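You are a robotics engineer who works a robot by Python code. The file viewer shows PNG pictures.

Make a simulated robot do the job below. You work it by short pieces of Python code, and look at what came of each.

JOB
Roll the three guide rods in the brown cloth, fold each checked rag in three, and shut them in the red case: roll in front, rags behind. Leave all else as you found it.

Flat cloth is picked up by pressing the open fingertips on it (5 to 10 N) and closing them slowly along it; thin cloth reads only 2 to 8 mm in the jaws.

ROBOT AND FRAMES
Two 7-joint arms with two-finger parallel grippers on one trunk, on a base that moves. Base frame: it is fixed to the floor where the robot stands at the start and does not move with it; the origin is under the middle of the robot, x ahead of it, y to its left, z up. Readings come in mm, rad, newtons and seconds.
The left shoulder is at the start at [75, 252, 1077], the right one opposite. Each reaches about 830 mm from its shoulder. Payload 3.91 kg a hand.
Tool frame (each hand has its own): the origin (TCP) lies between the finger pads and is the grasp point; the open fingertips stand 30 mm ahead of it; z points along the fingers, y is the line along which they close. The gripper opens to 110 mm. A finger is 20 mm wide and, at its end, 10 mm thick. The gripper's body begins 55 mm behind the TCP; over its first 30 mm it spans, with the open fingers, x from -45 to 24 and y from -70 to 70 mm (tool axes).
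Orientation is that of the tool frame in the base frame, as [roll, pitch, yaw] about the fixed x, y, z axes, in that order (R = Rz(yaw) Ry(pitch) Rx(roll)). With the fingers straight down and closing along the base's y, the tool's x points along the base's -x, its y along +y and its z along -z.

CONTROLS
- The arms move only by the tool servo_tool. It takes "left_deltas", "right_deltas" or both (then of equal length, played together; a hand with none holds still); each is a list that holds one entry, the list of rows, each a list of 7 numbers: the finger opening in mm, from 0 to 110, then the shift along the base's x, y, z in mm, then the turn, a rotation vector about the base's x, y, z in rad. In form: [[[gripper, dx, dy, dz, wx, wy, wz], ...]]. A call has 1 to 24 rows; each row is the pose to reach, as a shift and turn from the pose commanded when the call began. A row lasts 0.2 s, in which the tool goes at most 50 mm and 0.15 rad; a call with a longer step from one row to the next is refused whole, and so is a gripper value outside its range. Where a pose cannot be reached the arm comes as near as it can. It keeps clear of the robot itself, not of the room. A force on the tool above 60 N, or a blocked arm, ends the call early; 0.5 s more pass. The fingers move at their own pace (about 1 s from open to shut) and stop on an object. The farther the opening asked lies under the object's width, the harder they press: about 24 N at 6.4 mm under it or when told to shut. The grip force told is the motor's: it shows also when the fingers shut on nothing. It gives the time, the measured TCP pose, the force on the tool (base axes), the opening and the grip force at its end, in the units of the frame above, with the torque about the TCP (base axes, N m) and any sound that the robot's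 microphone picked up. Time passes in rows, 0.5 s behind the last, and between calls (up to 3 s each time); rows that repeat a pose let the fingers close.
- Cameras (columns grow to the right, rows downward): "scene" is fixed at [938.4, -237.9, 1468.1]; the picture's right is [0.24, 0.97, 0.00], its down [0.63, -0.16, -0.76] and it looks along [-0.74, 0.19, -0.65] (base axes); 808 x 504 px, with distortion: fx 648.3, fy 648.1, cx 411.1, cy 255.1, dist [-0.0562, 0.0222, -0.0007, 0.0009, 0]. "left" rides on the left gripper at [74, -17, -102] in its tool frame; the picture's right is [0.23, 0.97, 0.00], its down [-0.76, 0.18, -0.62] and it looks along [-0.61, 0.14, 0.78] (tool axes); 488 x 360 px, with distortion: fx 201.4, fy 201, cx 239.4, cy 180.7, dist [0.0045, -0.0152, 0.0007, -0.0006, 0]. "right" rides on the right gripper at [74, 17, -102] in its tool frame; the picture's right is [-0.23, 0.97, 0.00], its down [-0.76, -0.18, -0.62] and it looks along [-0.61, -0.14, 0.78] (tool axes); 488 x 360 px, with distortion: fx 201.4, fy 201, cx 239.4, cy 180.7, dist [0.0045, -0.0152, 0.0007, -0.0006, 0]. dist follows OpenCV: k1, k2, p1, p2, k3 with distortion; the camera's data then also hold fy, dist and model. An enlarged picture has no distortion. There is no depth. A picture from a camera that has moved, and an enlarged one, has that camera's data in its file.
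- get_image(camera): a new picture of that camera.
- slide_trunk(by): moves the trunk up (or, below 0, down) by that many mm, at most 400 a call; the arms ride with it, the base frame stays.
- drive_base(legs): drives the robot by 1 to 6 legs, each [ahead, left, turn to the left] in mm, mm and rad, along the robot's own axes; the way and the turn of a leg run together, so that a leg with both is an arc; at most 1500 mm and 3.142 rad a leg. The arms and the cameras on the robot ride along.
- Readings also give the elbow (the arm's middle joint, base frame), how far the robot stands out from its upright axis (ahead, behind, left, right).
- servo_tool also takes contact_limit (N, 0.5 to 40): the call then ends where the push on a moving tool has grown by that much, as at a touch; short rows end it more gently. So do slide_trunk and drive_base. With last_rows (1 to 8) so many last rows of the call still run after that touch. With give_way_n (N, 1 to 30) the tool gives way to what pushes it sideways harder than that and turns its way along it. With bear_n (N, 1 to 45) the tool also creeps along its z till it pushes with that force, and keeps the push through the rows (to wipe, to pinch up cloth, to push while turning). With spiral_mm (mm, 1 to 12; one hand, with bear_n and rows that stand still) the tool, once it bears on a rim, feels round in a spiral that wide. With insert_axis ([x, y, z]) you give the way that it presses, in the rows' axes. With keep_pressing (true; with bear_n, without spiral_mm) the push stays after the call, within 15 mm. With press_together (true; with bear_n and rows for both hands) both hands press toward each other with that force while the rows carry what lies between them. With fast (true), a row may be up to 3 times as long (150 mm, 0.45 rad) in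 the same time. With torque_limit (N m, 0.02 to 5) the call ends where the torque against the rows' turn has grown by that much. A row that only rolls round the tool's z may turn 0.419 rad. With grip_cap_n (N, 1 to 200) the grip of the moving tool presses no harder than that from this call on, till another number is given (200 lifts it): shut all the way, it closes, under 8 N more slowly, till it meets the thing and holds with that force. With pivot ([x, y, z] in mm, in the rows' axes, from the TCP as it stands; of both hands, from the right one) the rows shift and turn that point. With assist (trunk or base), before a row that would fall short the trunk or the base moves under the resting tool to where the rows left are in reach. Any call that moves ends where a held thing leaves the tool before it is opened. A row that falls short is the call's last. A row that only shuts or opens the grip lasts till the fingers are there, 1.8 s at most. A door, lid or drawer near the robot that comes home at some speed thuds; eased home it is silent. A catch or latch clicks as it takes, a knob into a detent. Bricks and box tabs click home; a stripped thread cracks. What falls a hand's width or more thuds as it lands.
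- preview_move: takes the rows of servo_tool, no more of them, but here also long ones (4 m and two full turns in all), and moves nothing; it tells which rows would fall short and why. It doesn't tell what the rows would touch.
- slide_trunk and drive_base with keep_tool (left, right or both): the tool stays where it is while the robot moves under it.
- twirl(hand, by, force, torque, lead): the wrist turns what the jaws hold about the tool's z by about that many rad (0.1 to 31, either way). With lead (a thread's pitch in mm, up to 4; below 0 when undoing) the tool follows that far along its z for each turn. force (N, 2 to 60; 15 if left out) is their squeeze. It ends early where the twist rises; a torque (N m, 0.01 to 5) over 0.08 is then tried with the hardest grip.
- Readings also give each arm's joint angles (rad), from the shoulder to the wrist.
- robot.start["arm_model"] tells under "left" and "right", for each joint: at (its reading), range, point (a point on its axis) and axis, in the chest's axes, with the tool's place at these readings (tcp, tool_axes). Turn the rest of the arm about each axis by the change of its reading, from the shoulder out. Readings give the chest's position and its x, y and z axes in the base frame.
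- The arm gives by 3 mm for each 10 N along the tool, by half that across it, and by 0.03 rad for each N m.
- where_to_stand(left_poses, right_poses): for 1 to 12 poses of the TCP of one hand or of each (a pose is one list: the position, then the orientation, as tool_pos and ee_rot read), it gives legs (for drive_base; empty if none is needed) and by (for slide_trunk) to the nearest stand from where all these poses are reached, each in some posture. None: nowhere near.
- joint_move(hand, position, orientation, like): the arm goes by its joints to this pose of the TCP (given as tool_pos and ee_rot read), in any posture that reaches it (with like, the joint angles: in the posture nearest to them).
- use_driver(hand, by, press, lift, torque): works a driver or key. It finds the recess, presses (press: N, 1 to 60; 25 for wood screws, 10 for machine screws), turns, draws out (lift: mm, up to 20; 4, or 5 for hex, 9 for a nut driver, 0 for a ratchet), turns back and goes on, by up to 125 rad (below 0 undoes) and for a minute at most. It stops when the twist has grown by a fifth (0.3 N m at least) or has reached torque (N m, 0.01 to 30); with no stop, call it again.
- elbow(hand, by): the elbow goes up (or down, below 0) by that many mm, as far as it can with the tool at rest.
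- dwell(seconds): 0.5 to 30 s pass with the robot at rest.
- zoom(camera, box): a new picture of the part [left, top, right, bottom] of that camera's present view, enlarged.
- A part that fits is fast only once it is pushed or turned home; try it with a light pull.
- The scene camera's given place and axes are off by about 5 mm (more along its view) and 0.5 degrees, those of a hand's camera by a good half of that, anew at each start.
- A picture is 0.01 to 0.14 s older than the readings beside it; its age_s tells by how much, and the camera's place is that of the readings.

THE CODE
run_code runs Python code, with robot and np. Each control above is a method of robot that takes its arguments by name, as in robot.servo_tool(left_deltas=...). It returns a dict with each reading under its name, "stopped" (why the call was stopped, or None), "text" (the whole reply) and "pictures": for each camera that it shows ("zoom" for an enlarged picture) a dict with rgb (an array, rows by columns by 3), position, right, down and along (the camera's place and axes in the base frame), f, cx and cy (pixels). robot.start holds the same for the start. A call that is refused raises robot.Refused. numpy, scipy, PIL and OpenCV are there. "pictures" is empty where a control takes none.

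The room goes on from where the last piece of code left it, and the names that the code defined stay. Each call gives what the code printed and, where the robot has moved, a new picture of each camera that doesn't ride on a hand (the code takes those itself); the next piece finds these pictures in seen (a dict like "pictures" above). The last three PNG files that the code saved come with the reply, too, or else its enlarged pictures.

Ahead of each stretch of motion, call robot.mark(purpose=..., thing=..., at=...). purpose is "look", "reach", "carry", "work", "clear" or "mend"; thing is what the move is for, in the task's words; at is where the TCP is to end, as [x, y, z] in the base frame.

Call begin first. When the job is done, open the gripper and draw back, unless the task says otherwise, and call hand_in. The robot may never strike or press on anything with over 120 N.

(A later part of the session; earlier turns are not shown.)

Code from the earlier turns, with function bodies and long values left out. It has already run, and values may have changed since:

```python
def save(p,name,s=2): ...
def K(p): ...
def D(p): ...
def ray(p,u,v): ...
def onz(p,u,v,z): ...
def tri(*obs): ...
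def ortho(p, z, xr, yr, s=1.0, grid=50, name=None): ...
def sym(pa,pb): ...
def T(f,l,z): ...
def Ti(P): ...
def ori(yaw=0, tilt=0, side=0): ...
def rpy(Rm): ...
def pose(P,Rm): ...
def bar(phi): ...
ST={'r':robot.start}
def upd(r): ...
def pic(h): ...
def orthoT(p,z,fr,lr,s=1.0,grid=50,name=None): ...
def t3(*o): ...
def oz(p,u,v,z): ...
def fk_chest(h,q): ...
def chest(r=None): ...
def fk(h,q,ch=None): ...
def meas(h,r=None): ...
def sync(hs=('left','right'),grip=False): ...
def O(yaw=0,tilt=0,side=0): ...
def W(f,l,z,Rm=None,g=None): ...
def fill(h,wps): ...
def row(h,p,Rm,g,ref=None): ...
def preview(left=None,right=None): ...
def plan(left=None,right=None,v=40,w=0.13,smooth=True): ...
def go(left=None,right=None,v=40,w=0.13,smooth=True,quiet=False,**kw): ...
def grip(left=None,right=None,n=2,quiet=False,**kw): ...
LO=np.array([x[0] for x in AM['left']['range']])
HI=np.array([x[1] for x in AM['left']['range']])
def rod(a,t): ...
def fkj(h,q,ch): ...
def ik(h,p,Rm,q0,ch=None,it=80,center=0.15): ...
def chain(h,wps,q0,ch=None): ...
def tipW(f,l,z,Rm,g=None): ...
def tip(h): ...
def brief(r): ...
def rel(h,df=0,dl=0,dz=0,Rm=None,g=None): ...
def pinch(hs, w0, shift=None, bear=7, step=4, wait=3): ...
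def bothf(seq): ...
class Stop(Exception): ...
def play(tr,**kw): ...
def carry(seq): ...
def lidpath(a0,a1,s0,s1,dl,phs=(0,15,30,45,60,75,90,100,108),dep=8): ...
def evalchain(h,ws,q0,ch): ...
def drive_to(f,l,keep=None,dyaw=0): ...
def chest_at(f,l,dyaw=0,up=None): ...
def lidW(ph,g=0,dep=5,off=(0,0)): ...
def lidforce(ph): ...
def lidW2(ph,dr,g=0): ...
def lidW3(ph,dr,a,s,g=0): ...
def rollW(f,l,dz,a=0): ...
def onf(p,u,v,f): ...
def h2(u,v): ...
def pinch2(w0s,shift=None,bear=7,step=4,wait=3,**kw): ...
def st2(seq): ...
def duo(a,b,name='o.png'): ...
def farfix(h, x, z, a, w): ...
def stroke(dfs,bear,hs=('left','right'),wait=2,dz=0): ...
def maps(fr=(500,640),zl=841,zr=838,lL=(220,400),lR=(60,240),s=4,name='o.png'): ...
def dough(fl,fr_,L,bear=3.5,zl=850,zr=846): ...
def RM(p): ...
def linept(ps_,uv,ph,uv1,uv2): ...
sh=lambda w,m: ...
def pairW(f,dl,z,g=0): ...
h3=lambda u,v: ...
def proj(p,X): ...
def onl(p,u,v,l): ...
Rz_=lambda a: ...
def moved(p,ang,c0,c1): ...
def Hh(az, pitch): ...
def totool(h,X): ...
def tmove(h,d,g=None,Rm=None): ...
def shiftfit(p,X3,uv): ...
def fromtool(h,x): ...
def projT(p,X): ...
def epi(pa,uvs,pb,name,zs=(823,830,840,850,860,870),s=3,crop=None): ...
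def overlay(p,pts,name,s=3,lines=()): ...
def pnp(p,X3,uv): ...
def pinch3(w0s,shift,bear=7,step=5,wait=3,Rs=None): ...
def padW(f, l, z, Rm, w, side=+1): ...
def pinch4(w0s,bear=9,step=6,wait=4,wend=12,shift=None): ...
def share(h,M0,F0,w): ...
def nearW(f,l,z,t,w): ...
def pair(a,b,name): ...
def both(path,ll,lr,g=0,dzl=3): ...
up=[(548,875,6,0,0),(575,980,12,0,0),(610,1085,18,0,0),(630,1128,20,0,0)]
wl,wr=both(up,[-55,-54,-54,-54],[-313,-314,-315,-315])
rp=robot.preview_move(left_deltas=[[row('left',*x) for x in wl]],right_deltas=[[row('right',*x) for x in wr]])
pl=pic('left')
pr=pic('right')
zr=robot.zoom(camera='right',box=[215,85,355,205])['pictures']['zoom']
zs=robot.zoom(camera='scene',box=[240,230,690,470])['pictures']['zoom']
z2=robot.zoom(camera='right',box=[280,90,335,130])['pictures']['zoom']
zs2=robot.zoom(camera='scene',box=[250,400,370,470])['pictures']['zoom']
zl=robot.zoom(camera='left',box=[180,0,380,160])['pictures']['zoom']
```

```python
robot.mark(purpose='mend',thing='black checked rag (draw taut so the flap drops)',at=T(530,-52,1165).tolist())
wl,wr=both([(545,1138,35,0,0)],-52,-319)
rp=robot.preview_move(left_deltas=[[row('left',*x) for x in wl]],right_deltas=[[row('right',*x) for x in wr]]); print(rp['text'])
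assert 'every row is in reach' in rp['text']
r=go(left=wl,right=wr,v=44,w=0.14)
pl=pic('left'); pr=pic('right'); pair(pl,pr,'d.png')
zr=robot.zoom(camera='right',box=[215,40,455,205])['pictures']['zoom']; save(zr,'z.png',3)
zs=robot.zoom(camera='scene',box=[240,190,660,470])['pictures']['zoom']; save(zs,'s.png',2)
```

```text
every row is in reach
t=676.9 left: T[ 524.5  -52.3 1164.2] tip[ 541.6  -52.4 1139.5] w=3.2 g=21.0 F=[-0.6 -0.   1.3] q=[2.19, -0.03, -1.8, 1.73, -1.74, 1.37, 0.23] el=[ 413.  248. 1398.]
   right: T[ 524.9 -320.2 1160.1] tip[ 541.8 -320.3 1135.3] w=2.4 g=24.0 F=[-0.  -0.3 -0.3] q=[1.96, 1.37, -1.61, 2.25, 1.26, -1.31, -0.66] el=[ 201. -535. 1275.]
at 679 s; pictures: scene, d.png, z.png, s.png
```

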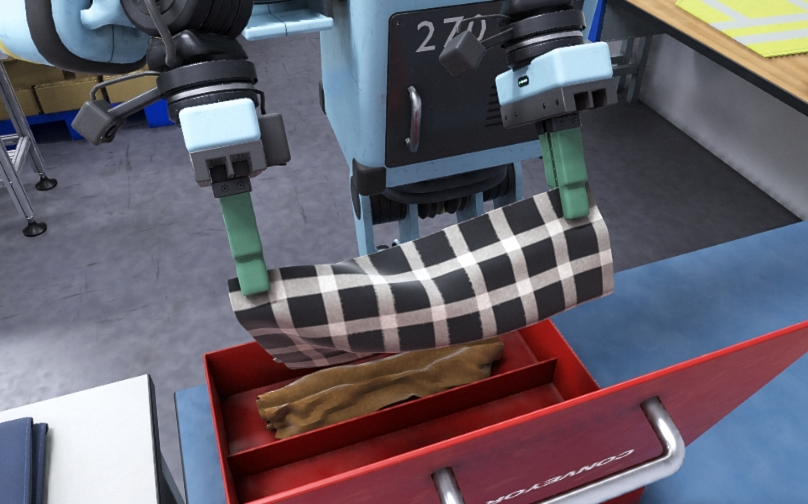

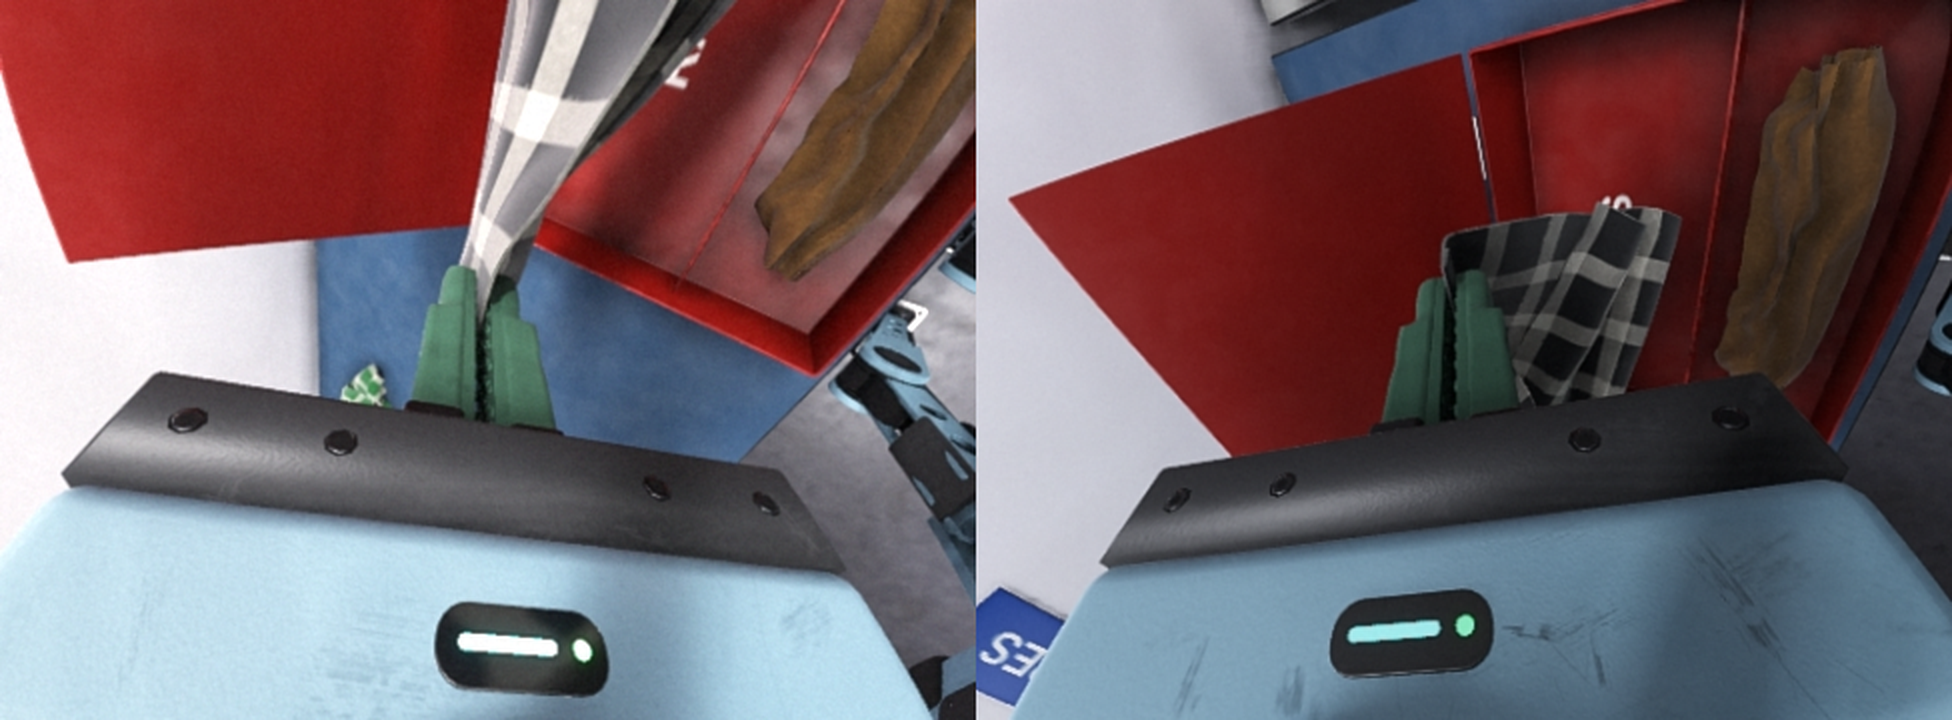

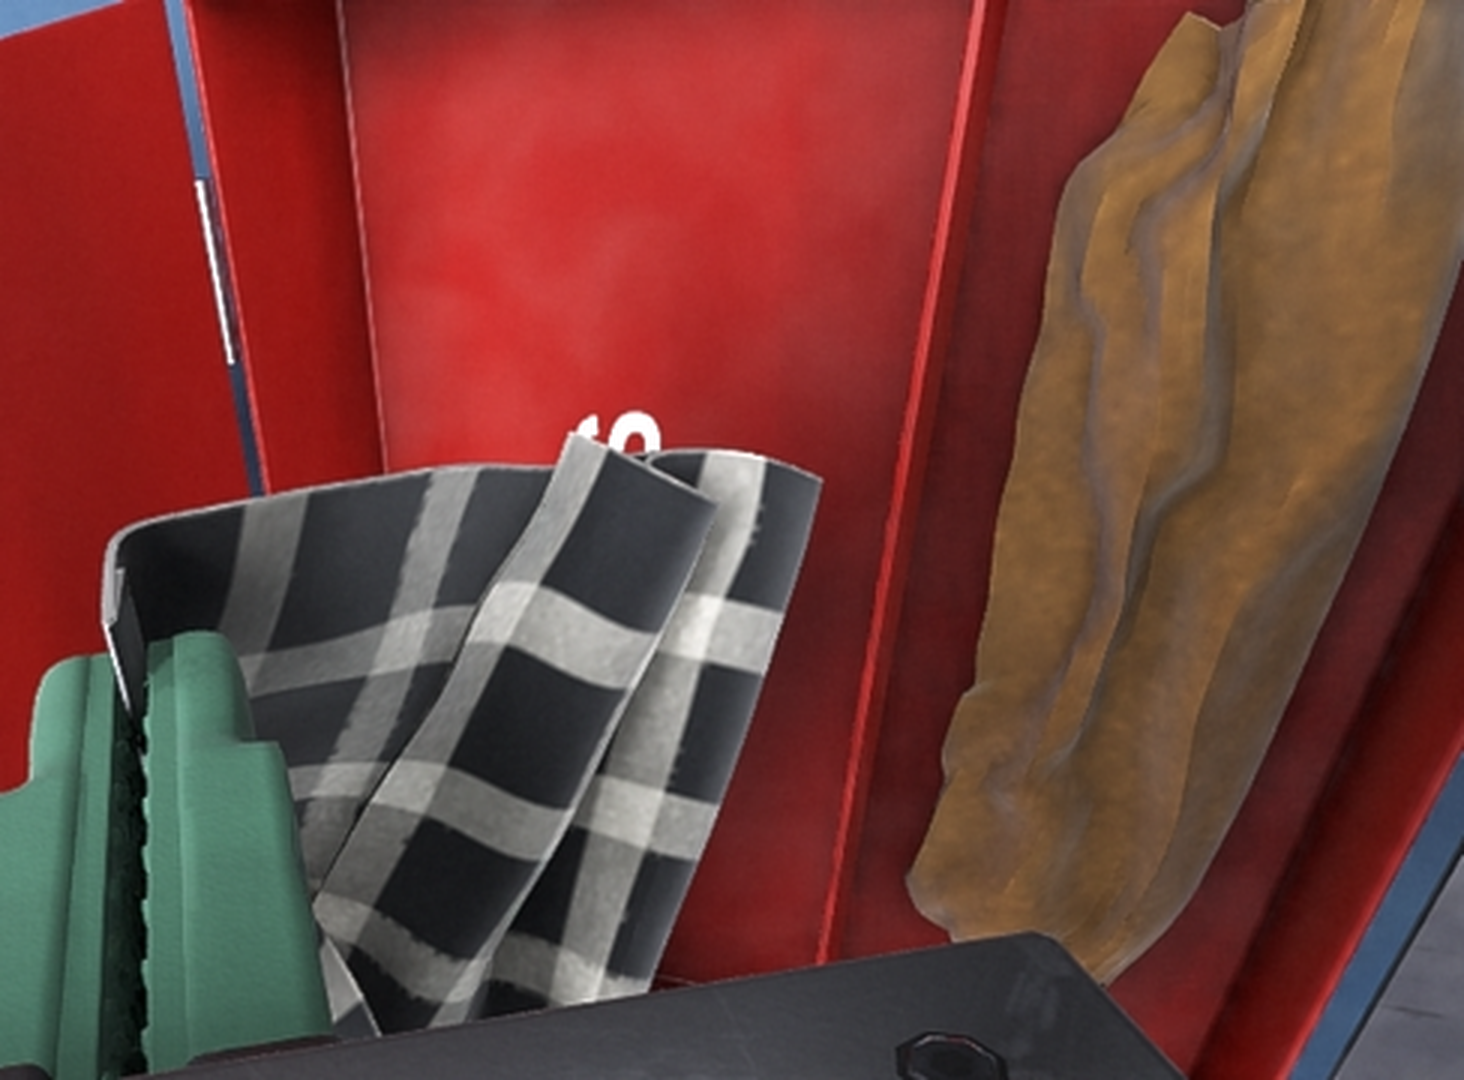

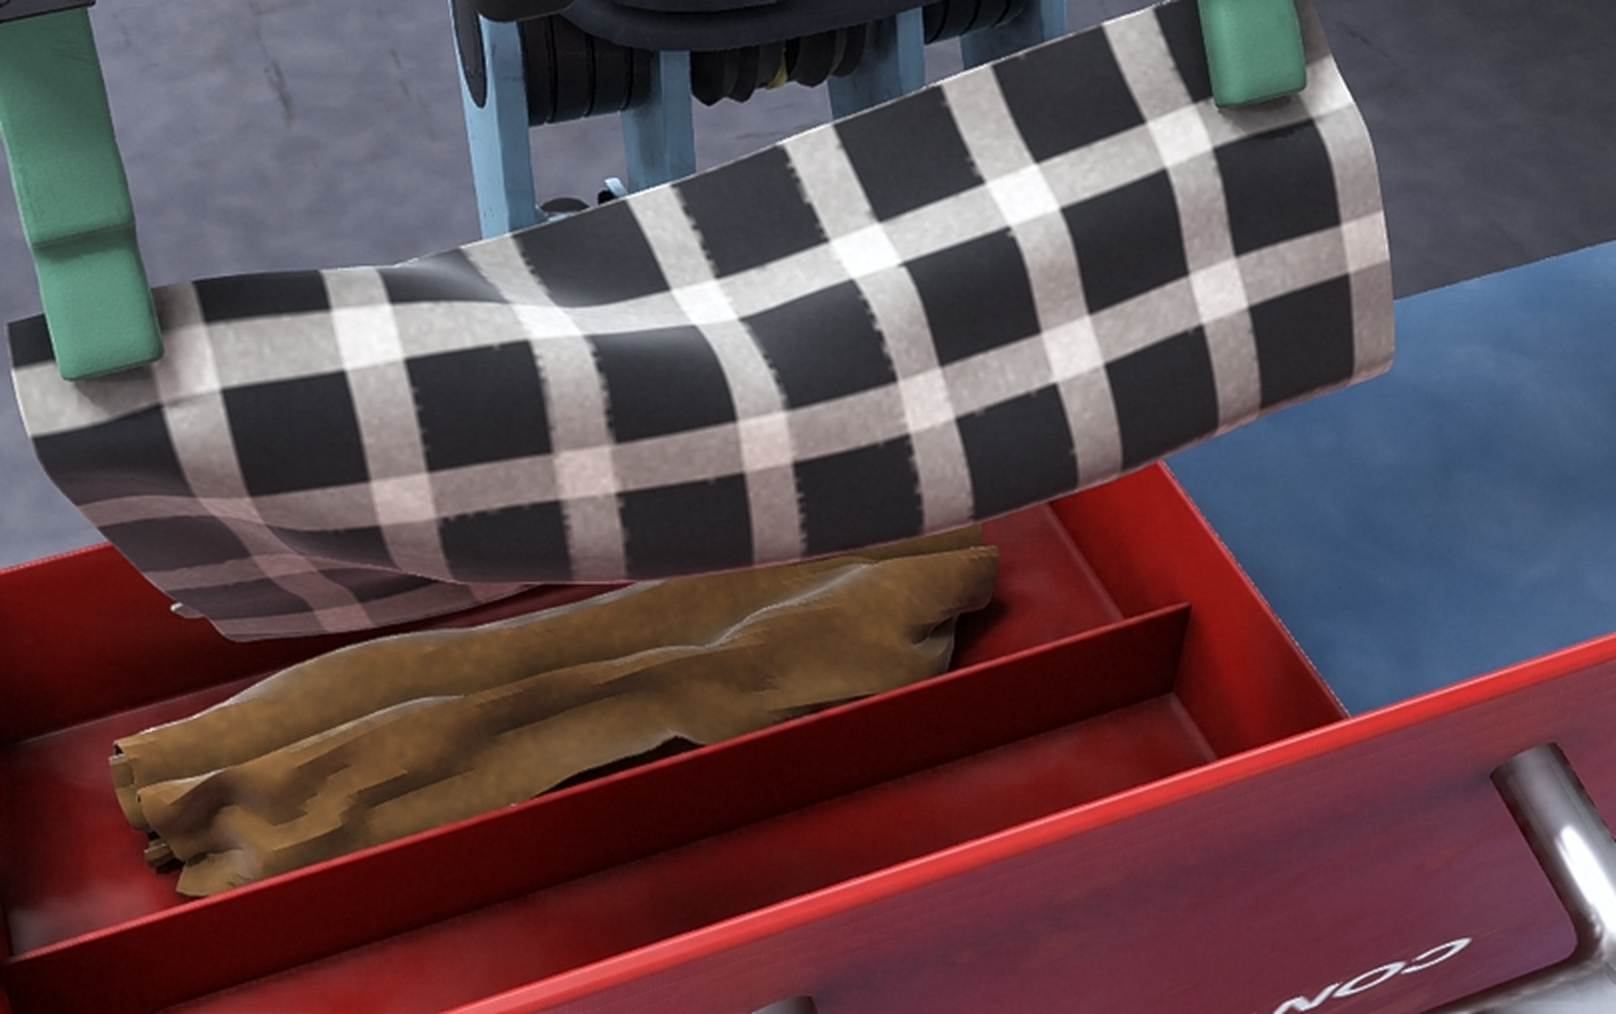

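```python
robot.mark(purpose='mend',thing='black checked rag (shake it out)',at=T(560,-55,1165).tolist())
sh=[(560,1265,22),(585,1130,15),(530,1268,15),(590,1132,15),(525,1265,15),(595,1135,15),(595,1135,15),(470,1160,15),(470,1160,15),(600,1160,15),(600,1160,15),(500,1150,15),(560,1140,15),(560,1140,15)]
wl,wr=both([(f,z,t,0,0) for f,z,t in sh],-57,-314)
rp=robot.preview_move(left_deltas=[[row('left',*x) for x in wl]],right_deltas=[[row('right',*x) for x in wr]]); print(rp['text'])
assert 'every row is in reach' in rp['text']
r=play({'left':wl,'right':wr},fast=True); brief(r)
pl=pic('left'); pr=pic('right'); pair(pl,pr,'d.png')
```

```text
every row is in reach
t=683.9 left: T[ 549.8  -57.2 1170.4] tip[ 557.4  -57.2 1141.4] w=3.2 g=21.0 F=[-0.9  0.6  1.1] q=[2.08, -0.05, -1.7, 1.4, -1.44, 1.46, -0.14] el=[ 425.  241. 1367.]
   right: T[ 549.8 -314.4 1167.3] tip[ 557.3 -314.4 1138.3] w=2.4 g=24.1 F=[ 0.3  0.2 -0.2] q=[2.03, 1.14, -1.65, 1.92, 1.58, -1.54, -0.8] el=[ 265. -506. 1301.]
at 684 s; pictures: scene, d.png
```

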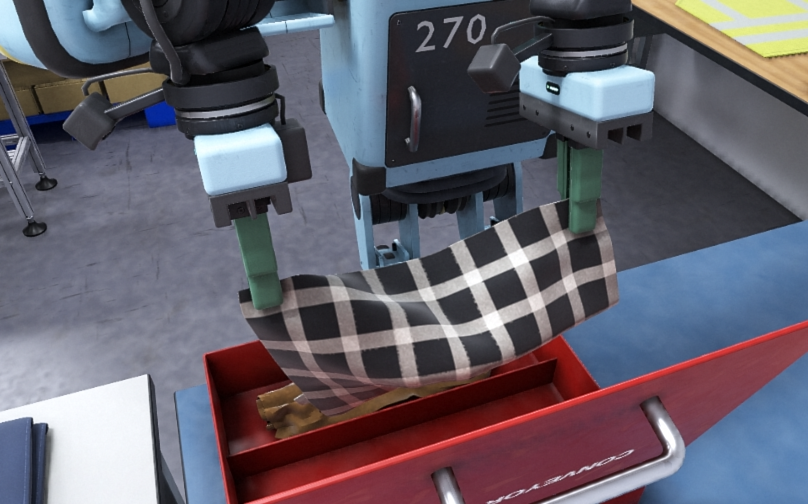

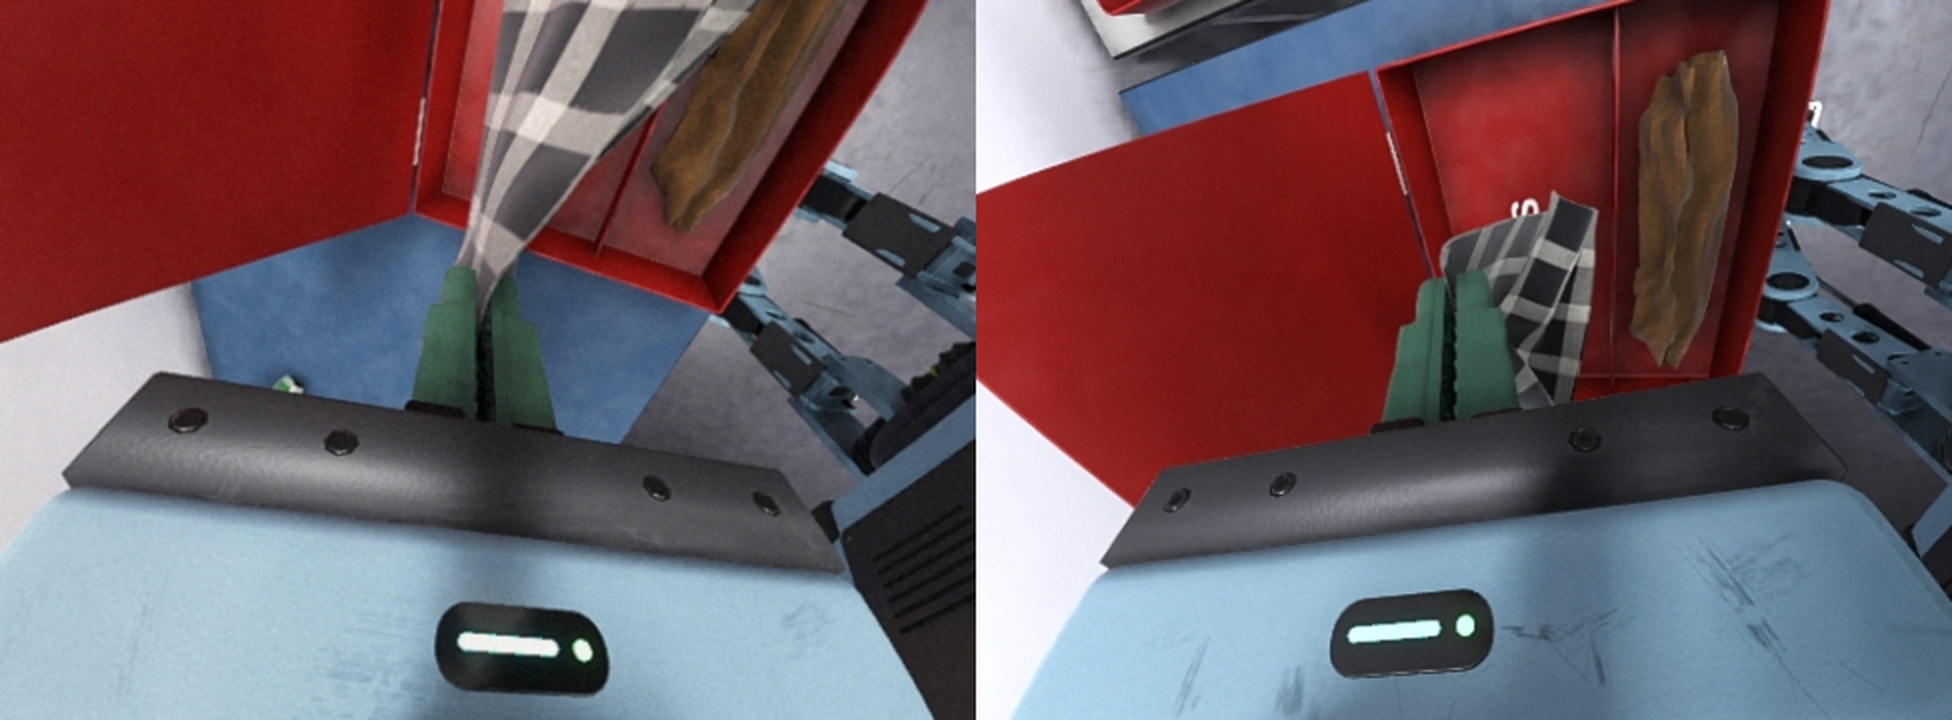

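```python
zr=robot.zoom(camera='right',box=[215,85,345,210])['pictures']['zoom']; save(zr,'z.png',3)
zs=robot.zoom(camera='scene',box=[225,185,645,450])['pictures']['zoom']; save(zs,'s.png',2)
zl=robot.zoom(camera='left',box=[200,0,400,160])['pictures']['zoom']; save(zl,'l.png',2)
```

```text
at 688 s; pictures: z.png, s.png, l.png
```

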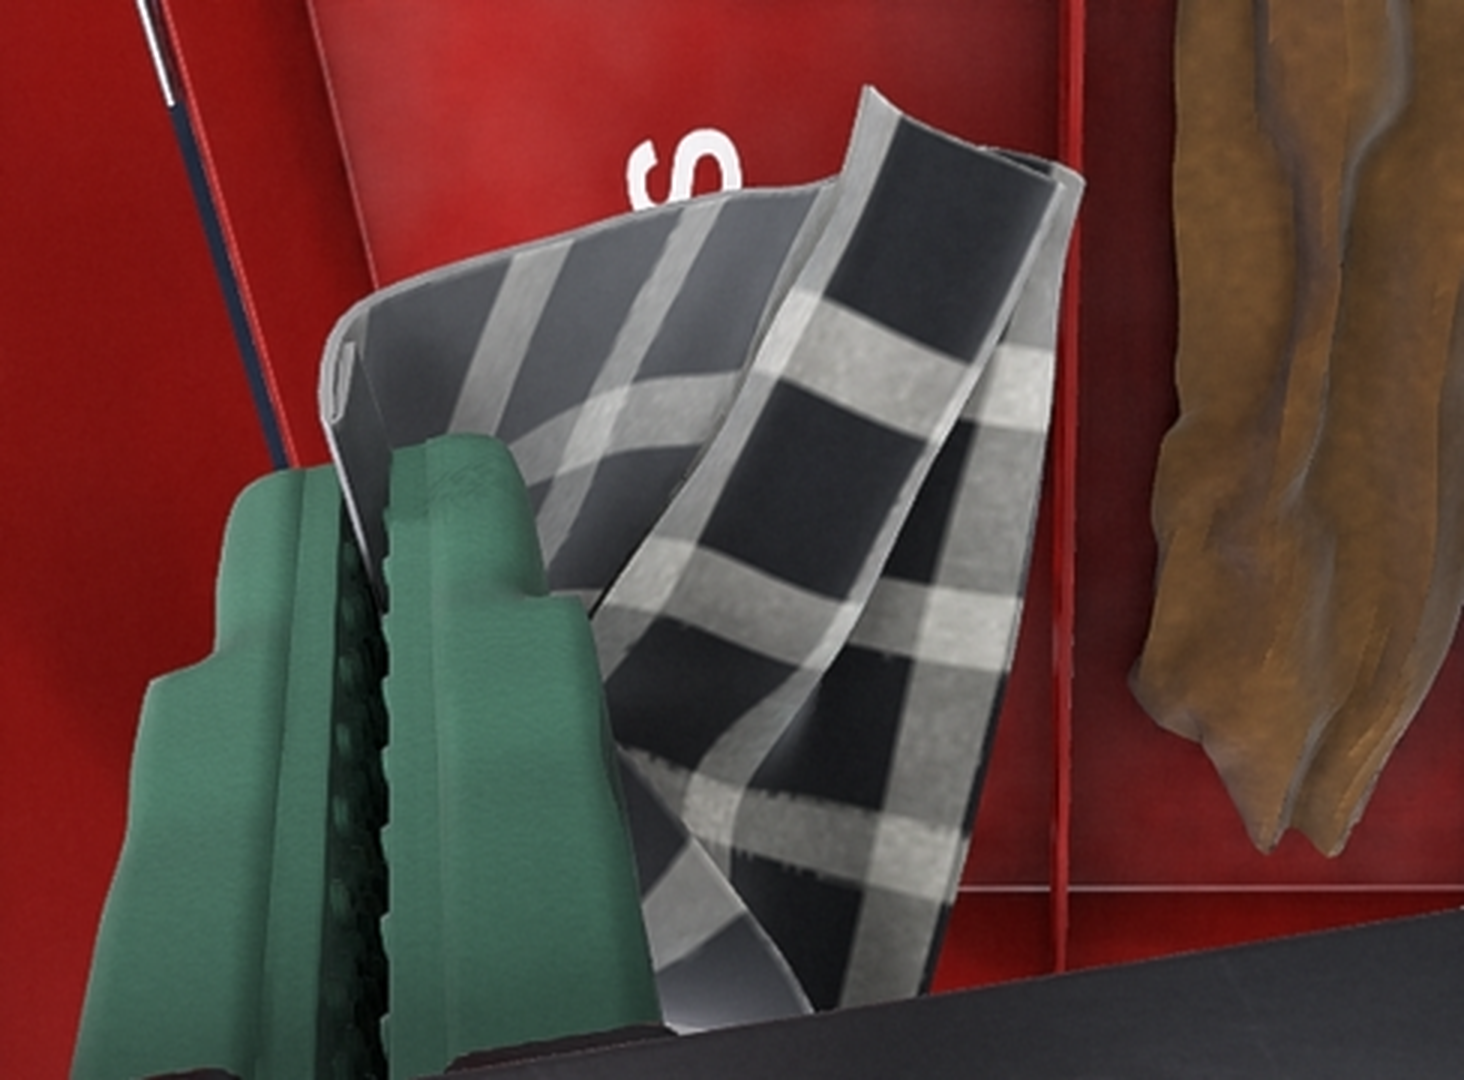

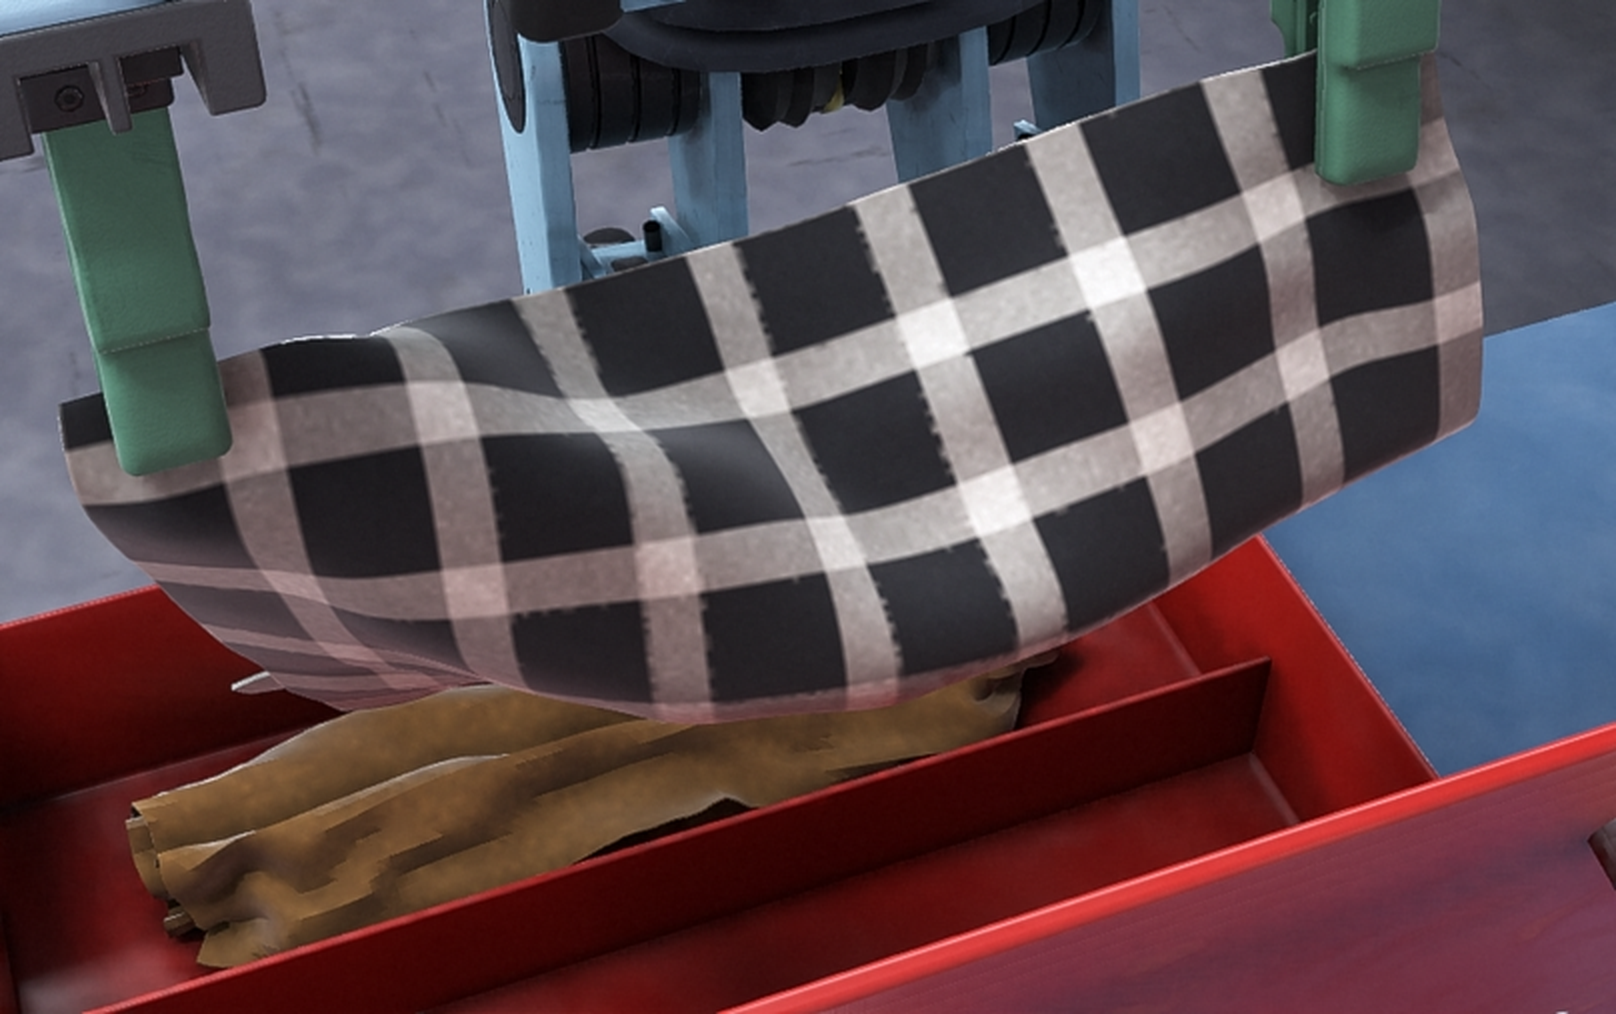

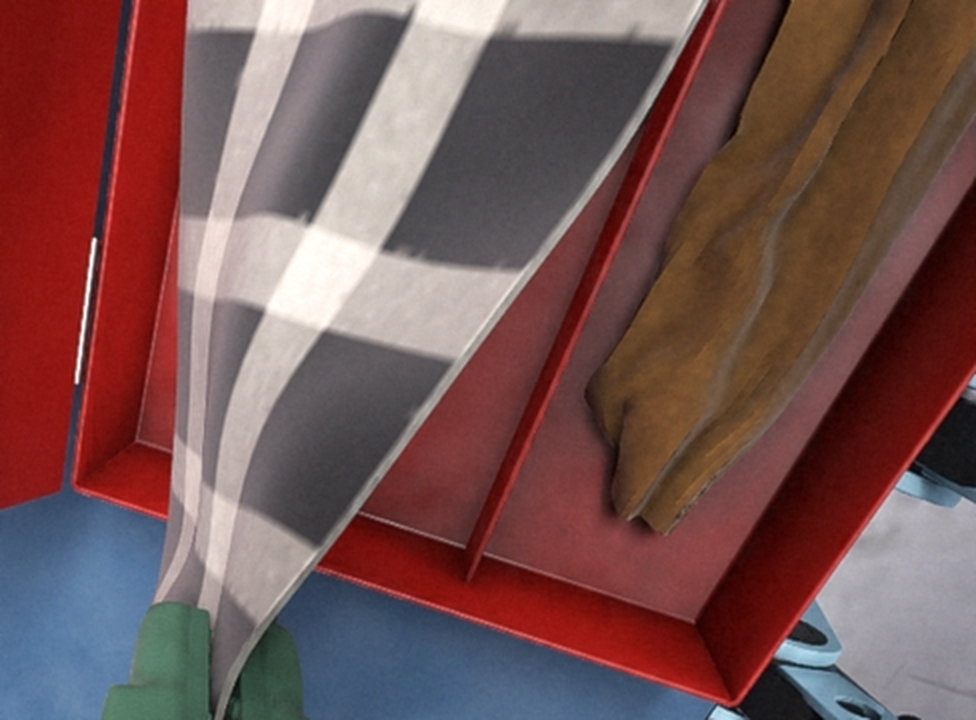

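```python
print(LO,HI)
for Rl in (O(90,20,-20),O(90,25,0),O(90,10,-40)):
    wl=[tipW(560,-40,1240,O(90,20,-8),0),tipW(560,-20,1340,Rl,0)]
    chain('left',wl,ST['r']['left_joint angles'])
wr=[tipW(545,-330,1130,O(90,10,25),30),tipW(530,-240,1050,O(80,0,62),36),tipW(540,-80,1030,O(80,0,62),36),tipW(560,-330,1100,O(80,0,62),36)]
chain('right',wr,ST['r']['right_joint angles'])
```

```text
[-1.15192 -0.40143 -2.56563  0.03491 -2.86234 -2.00713 -3.00197] [2.96706 2.56563 2.56563 2.51327 2.86234 2.00713 3.00197]
   [ 550.  -36. 1268.] [ 2.24  0.09 -1.63  1.48 -1.38  1.42 -0.13] err 0 margin 0.49 [ 406.  286. 1418.]
   [ 550.  -10. 1366.] [ 2.31  0.21 -1.49  1.43 -1.27  1.42 -0.19] err 0 margin 0.59 [ 390.  329. 1440.]
   [ 550.  -36. 1268.] [ 2.24  0.09 -1.63  1.48 -1.38  1.42 -0.13] err 0 margin 0.49 [ 406.  286. 1418.]
   [ 547.  -20. 1367.] [ 2.46  0.02 -1.66  1.28 -1.26  1.58 -0.31] err 0 margin 0.42 [ 363.  264. 1476.]
   [ 550.  -36. 1268.] [ 2.24  0.09 -1.63  1.48 -1.38  1.42 -0.13] err 0 margin 0.49 [ 406.  286. 1418.]
   [ 5.550e+02 -1.000e+00  1.363e+03] [ 2.12  0.37 -1.34  1.51 -1.18  1.23 -0.24] err 0 margin 0.77 [ 410.  379. 1383.]
   [ 540. -342. 1157.] [ 1.55  1.28 -1.14  1.76  1.87 -1.48 -1.04] err 0 margin 0.53 [ 228. -527. 1245.]
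   [ 530. -266. 1064.] [ 0.74  1.04 -0.5   1.62  2.17 -1.4  -1.12] err 0 margin 0.61 [ 229. -494. 1116.]
   [ 540. -106. 1044.] [ 0.87  0.8  -0.75  1.78  1.92 -1.12 -0.85] err 0 margin 0.74 [ 285. -441. 1083.]
   [ 560. -356. 1114.] [ 1.06  1.1  -0.72  1.28  2.31 -1.62 -1.26] err 0 margin 0.39 [ 254. -503. 1169.]
at 688 s; pictures: none, as the robot has not moved
```

```python
robot.mark(purpose='mend',thing='black checked rag (take the opposite corner to pull the caught layers apart)',at=T(515,-255,1075).tolist())
wl=[tipW(560,-40,1240,O(90,15,-8),0),tipW(560,-20,1335,O(90,15,-15),0),tipW(560,-20,1337,O(90,15,-15),0),tipW(560,-20,1337,O(90,15,-15),0)]
wr=[tipW(553,-260,1128,O(90,10,22),0),tipW(548,-150,1120,O(88,5,45),0),tipW(546,-158,1112,O(87,4,49),36),tipW(515,-225,1062,O(84,0,64),36)]
r=go(left=wl,right=wr,v=[36,36,6,25])
r=upd(robot.dwell(seconds=0.8))
pr=pic('right'); save(pr,'r.png',3)
zs=robot.zoom(camera='scene',box=[480,0,808,400])['pictures']['zoom']; save(zs,'s.png',2)
```

```text
t=691.7 left: T[ 550.4  -12.5 1363.3] tip[ 557.9  -19.9 1335.2] w=3.2 g=21.2 F=[-0.9  0.6  1.2] q=[2.28, 0.14, -1.44, 1.3, -1.25, 1.57, -0.28] el=[ 397.  303. 1432.]
   right: T[ 512.3 -253.1 1072.1] tip[ 512.  -226.1 1059. ] w=35.4 g=0.0 F=[ 0.1 -0.1 -0.1] q=[1.38, 1.27, -1.44, 1.71, 2.59, -1.11, -1.44] el=[ 228. -524. 1214.]
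at 694 s; pictures: scene, r.png, s.png
```

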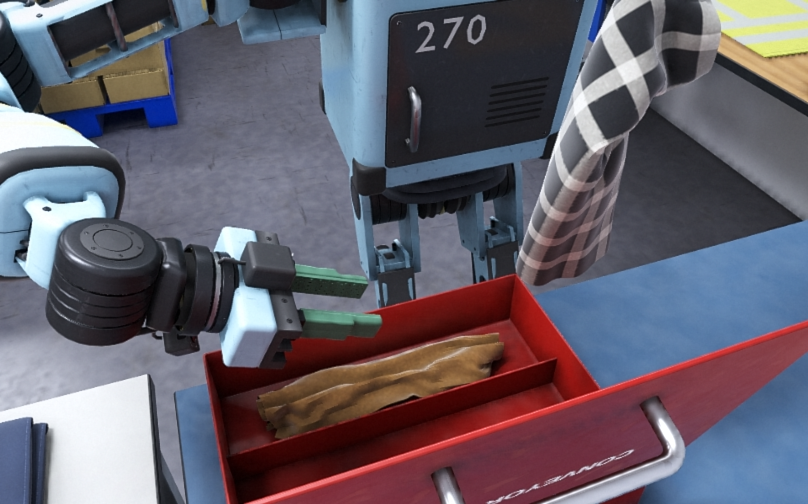

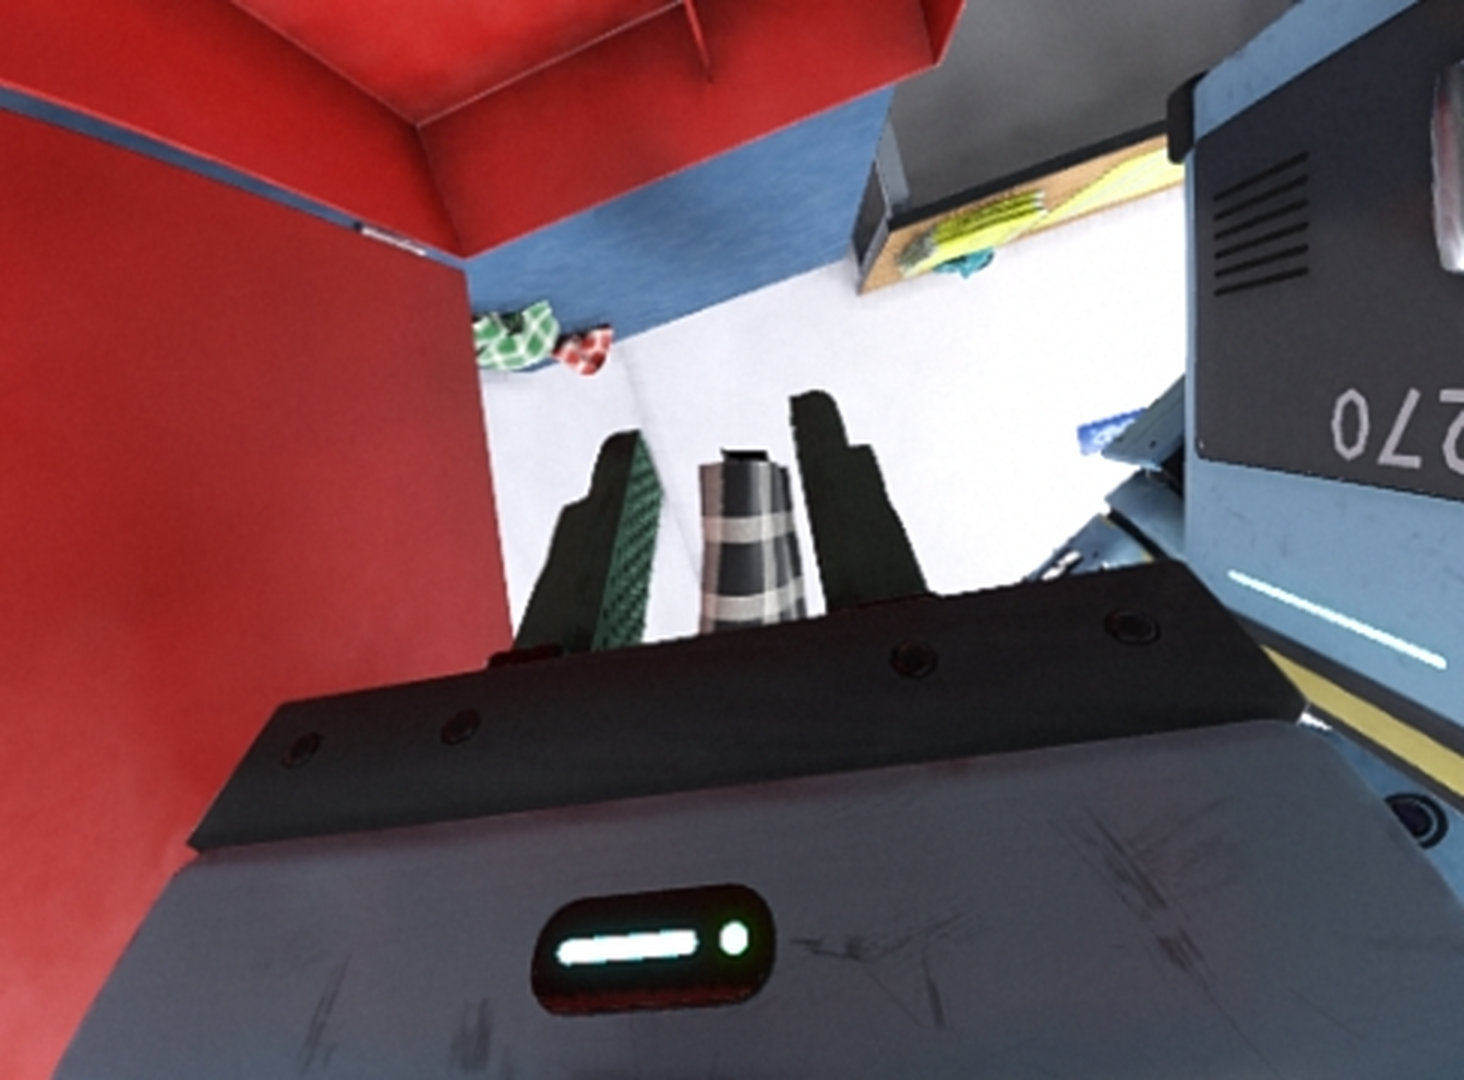

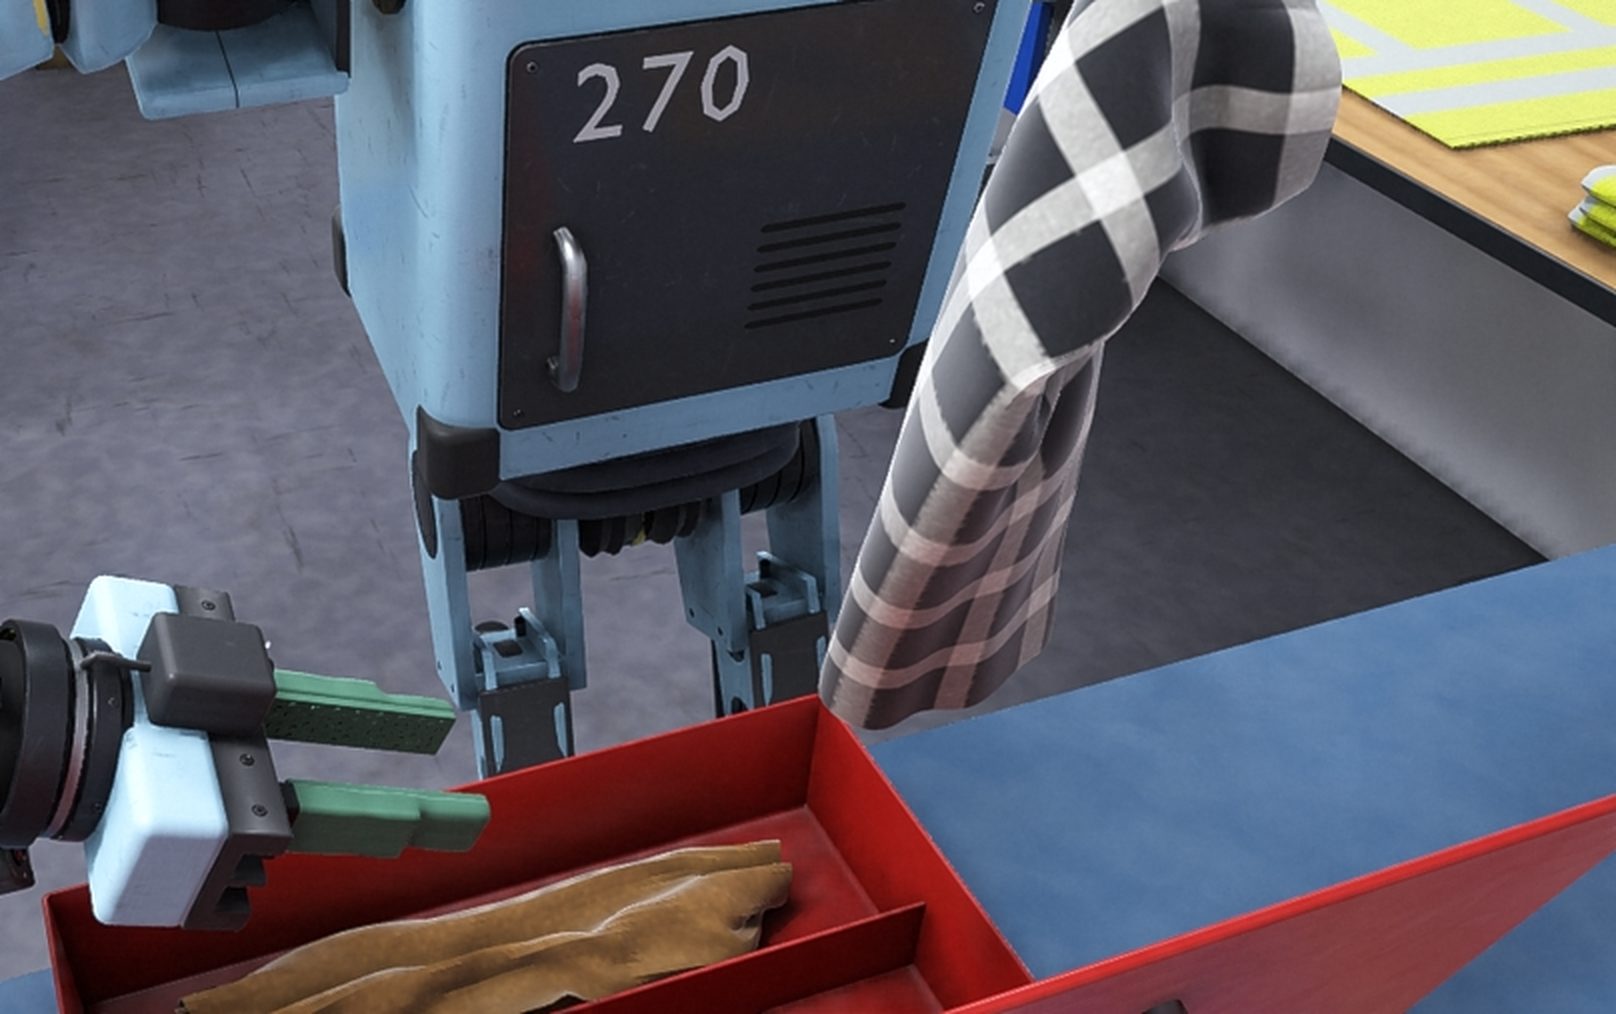

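```python
pl=pic('left'); save(pl,'l.png',3)
zr=robot.zoom(camera='right',box=[200,130,300,215])['pictures']['zoom']; save(zr,'z.png',2)
print(t3((zr,*h2(340,185)),(zs,*h2(865,728))), t3((zr,*h2(580,190)),(zs,*h2(820,690))))
```

```text
(array([ 545.6,  -82.7, 1065.1]), [0.6, 0.6]) (array([ 513. ,  -88.1, 1070.7]), [10.5, 10.5])
at 696 s; pictures: l.png, z.png
```

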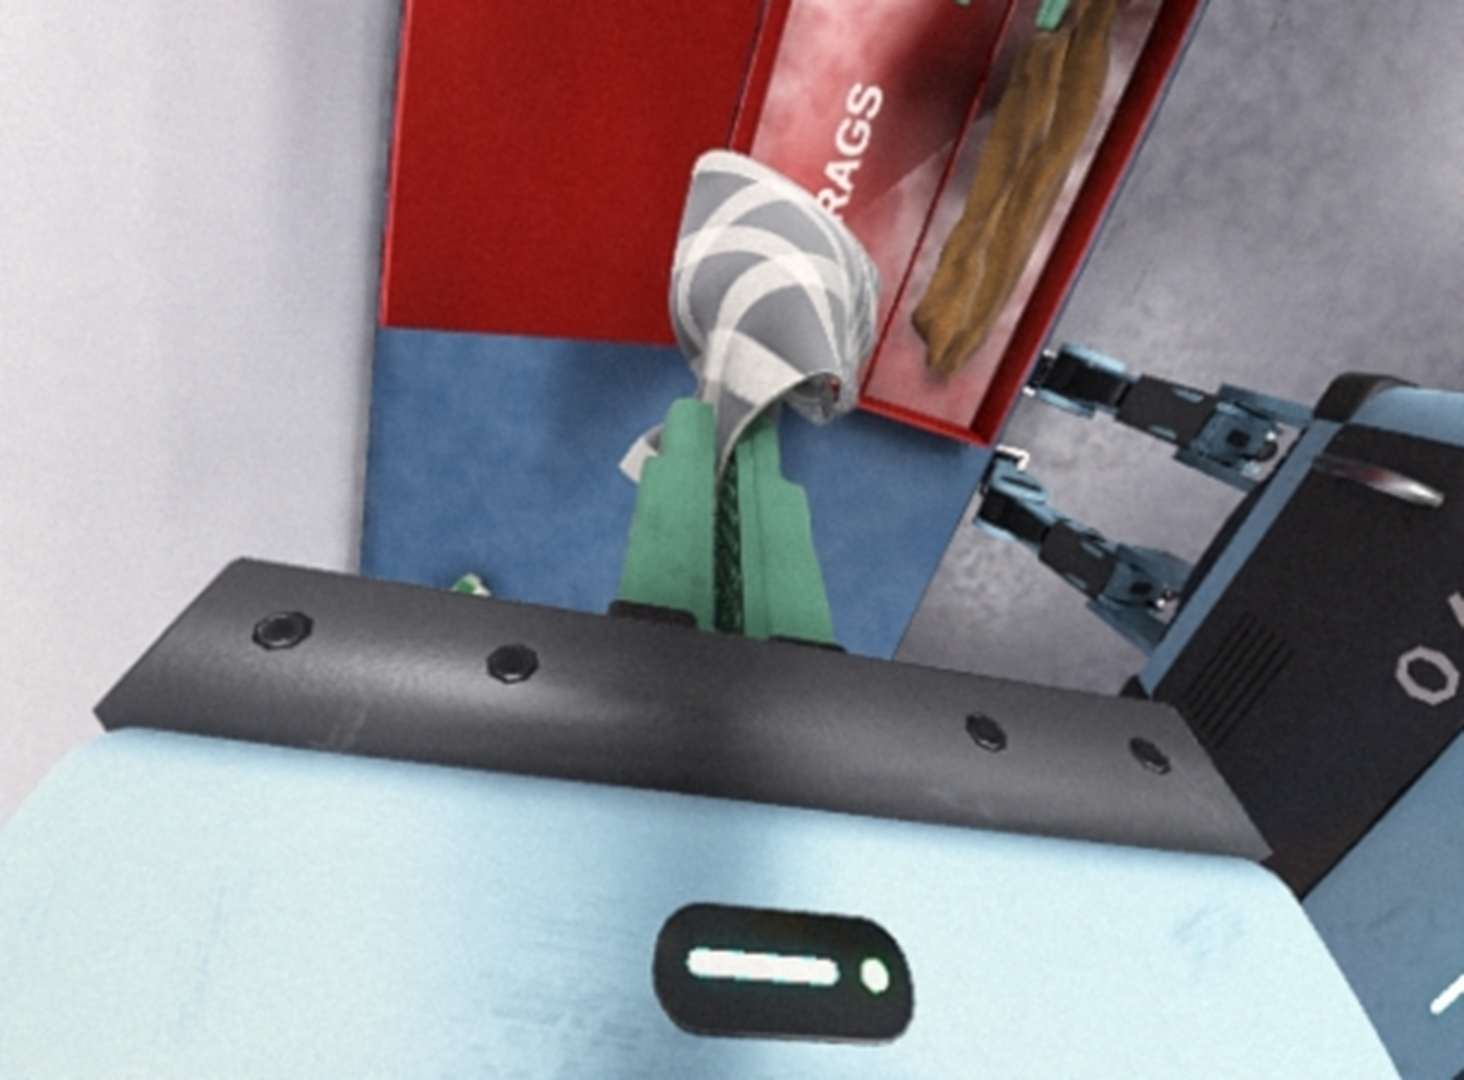

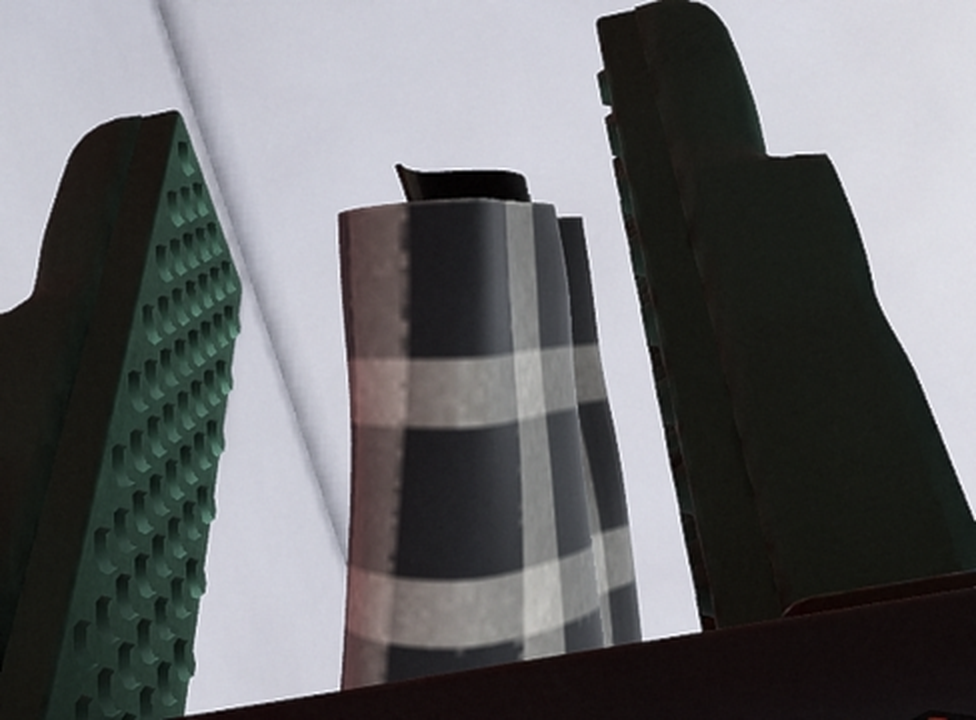

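```python
wl=[tipW(560,-20,1340,O(185,12,-15),0)]; wr=[tipW(530,-200,1060,O(88,0,80),32)]
rp=robot.preview_move(left_deltas=[[row('left',*x) for x in wl]],right_deltas=[[row('right',*x) for x in wr]]); print(rp['text'])
assert 'every row is in reach' in rp['text']
r=go(left=wl,right=wr,w=0.14)
r=upd(robot.dwell(seconds=0.8))
pr=pic('right'); 
zr=robot.zoom(camera='right',box=[150,50,330,215])['pictures']['zoom']; save(zr,'z.png',3)
zs=robot.zoom(camera='scene',box=[450,0,808,350])['pictures']['zoom']; save(zs,'s.png',2)
```

```text
every row is in reach
t=699.0 left: T[ 552.2  -12.1 1365.6] tip[ 558.5  -20.  1337.3] w=3.2 g=21.5 F=[-0.6  0.9  1.2] q=[2.36, 0.13, -1.59, 1.25, -1.08, 1.49, 1.3] el=[ 382.  302. 1453.]
   right: T[ 527.6 -230.1 1062.2] tip[ 527.4 -200.5 1057. ] w=32.4 g=0.1 F=[ 0.2 -0.2 -0.4] q=[1.07, 1.14, -1.18, 1.58, 2.78, -1.15, -1.68] el=[ 242. -507. 1165.]
at 701 s; pictures: scene, z.png, s.png
```

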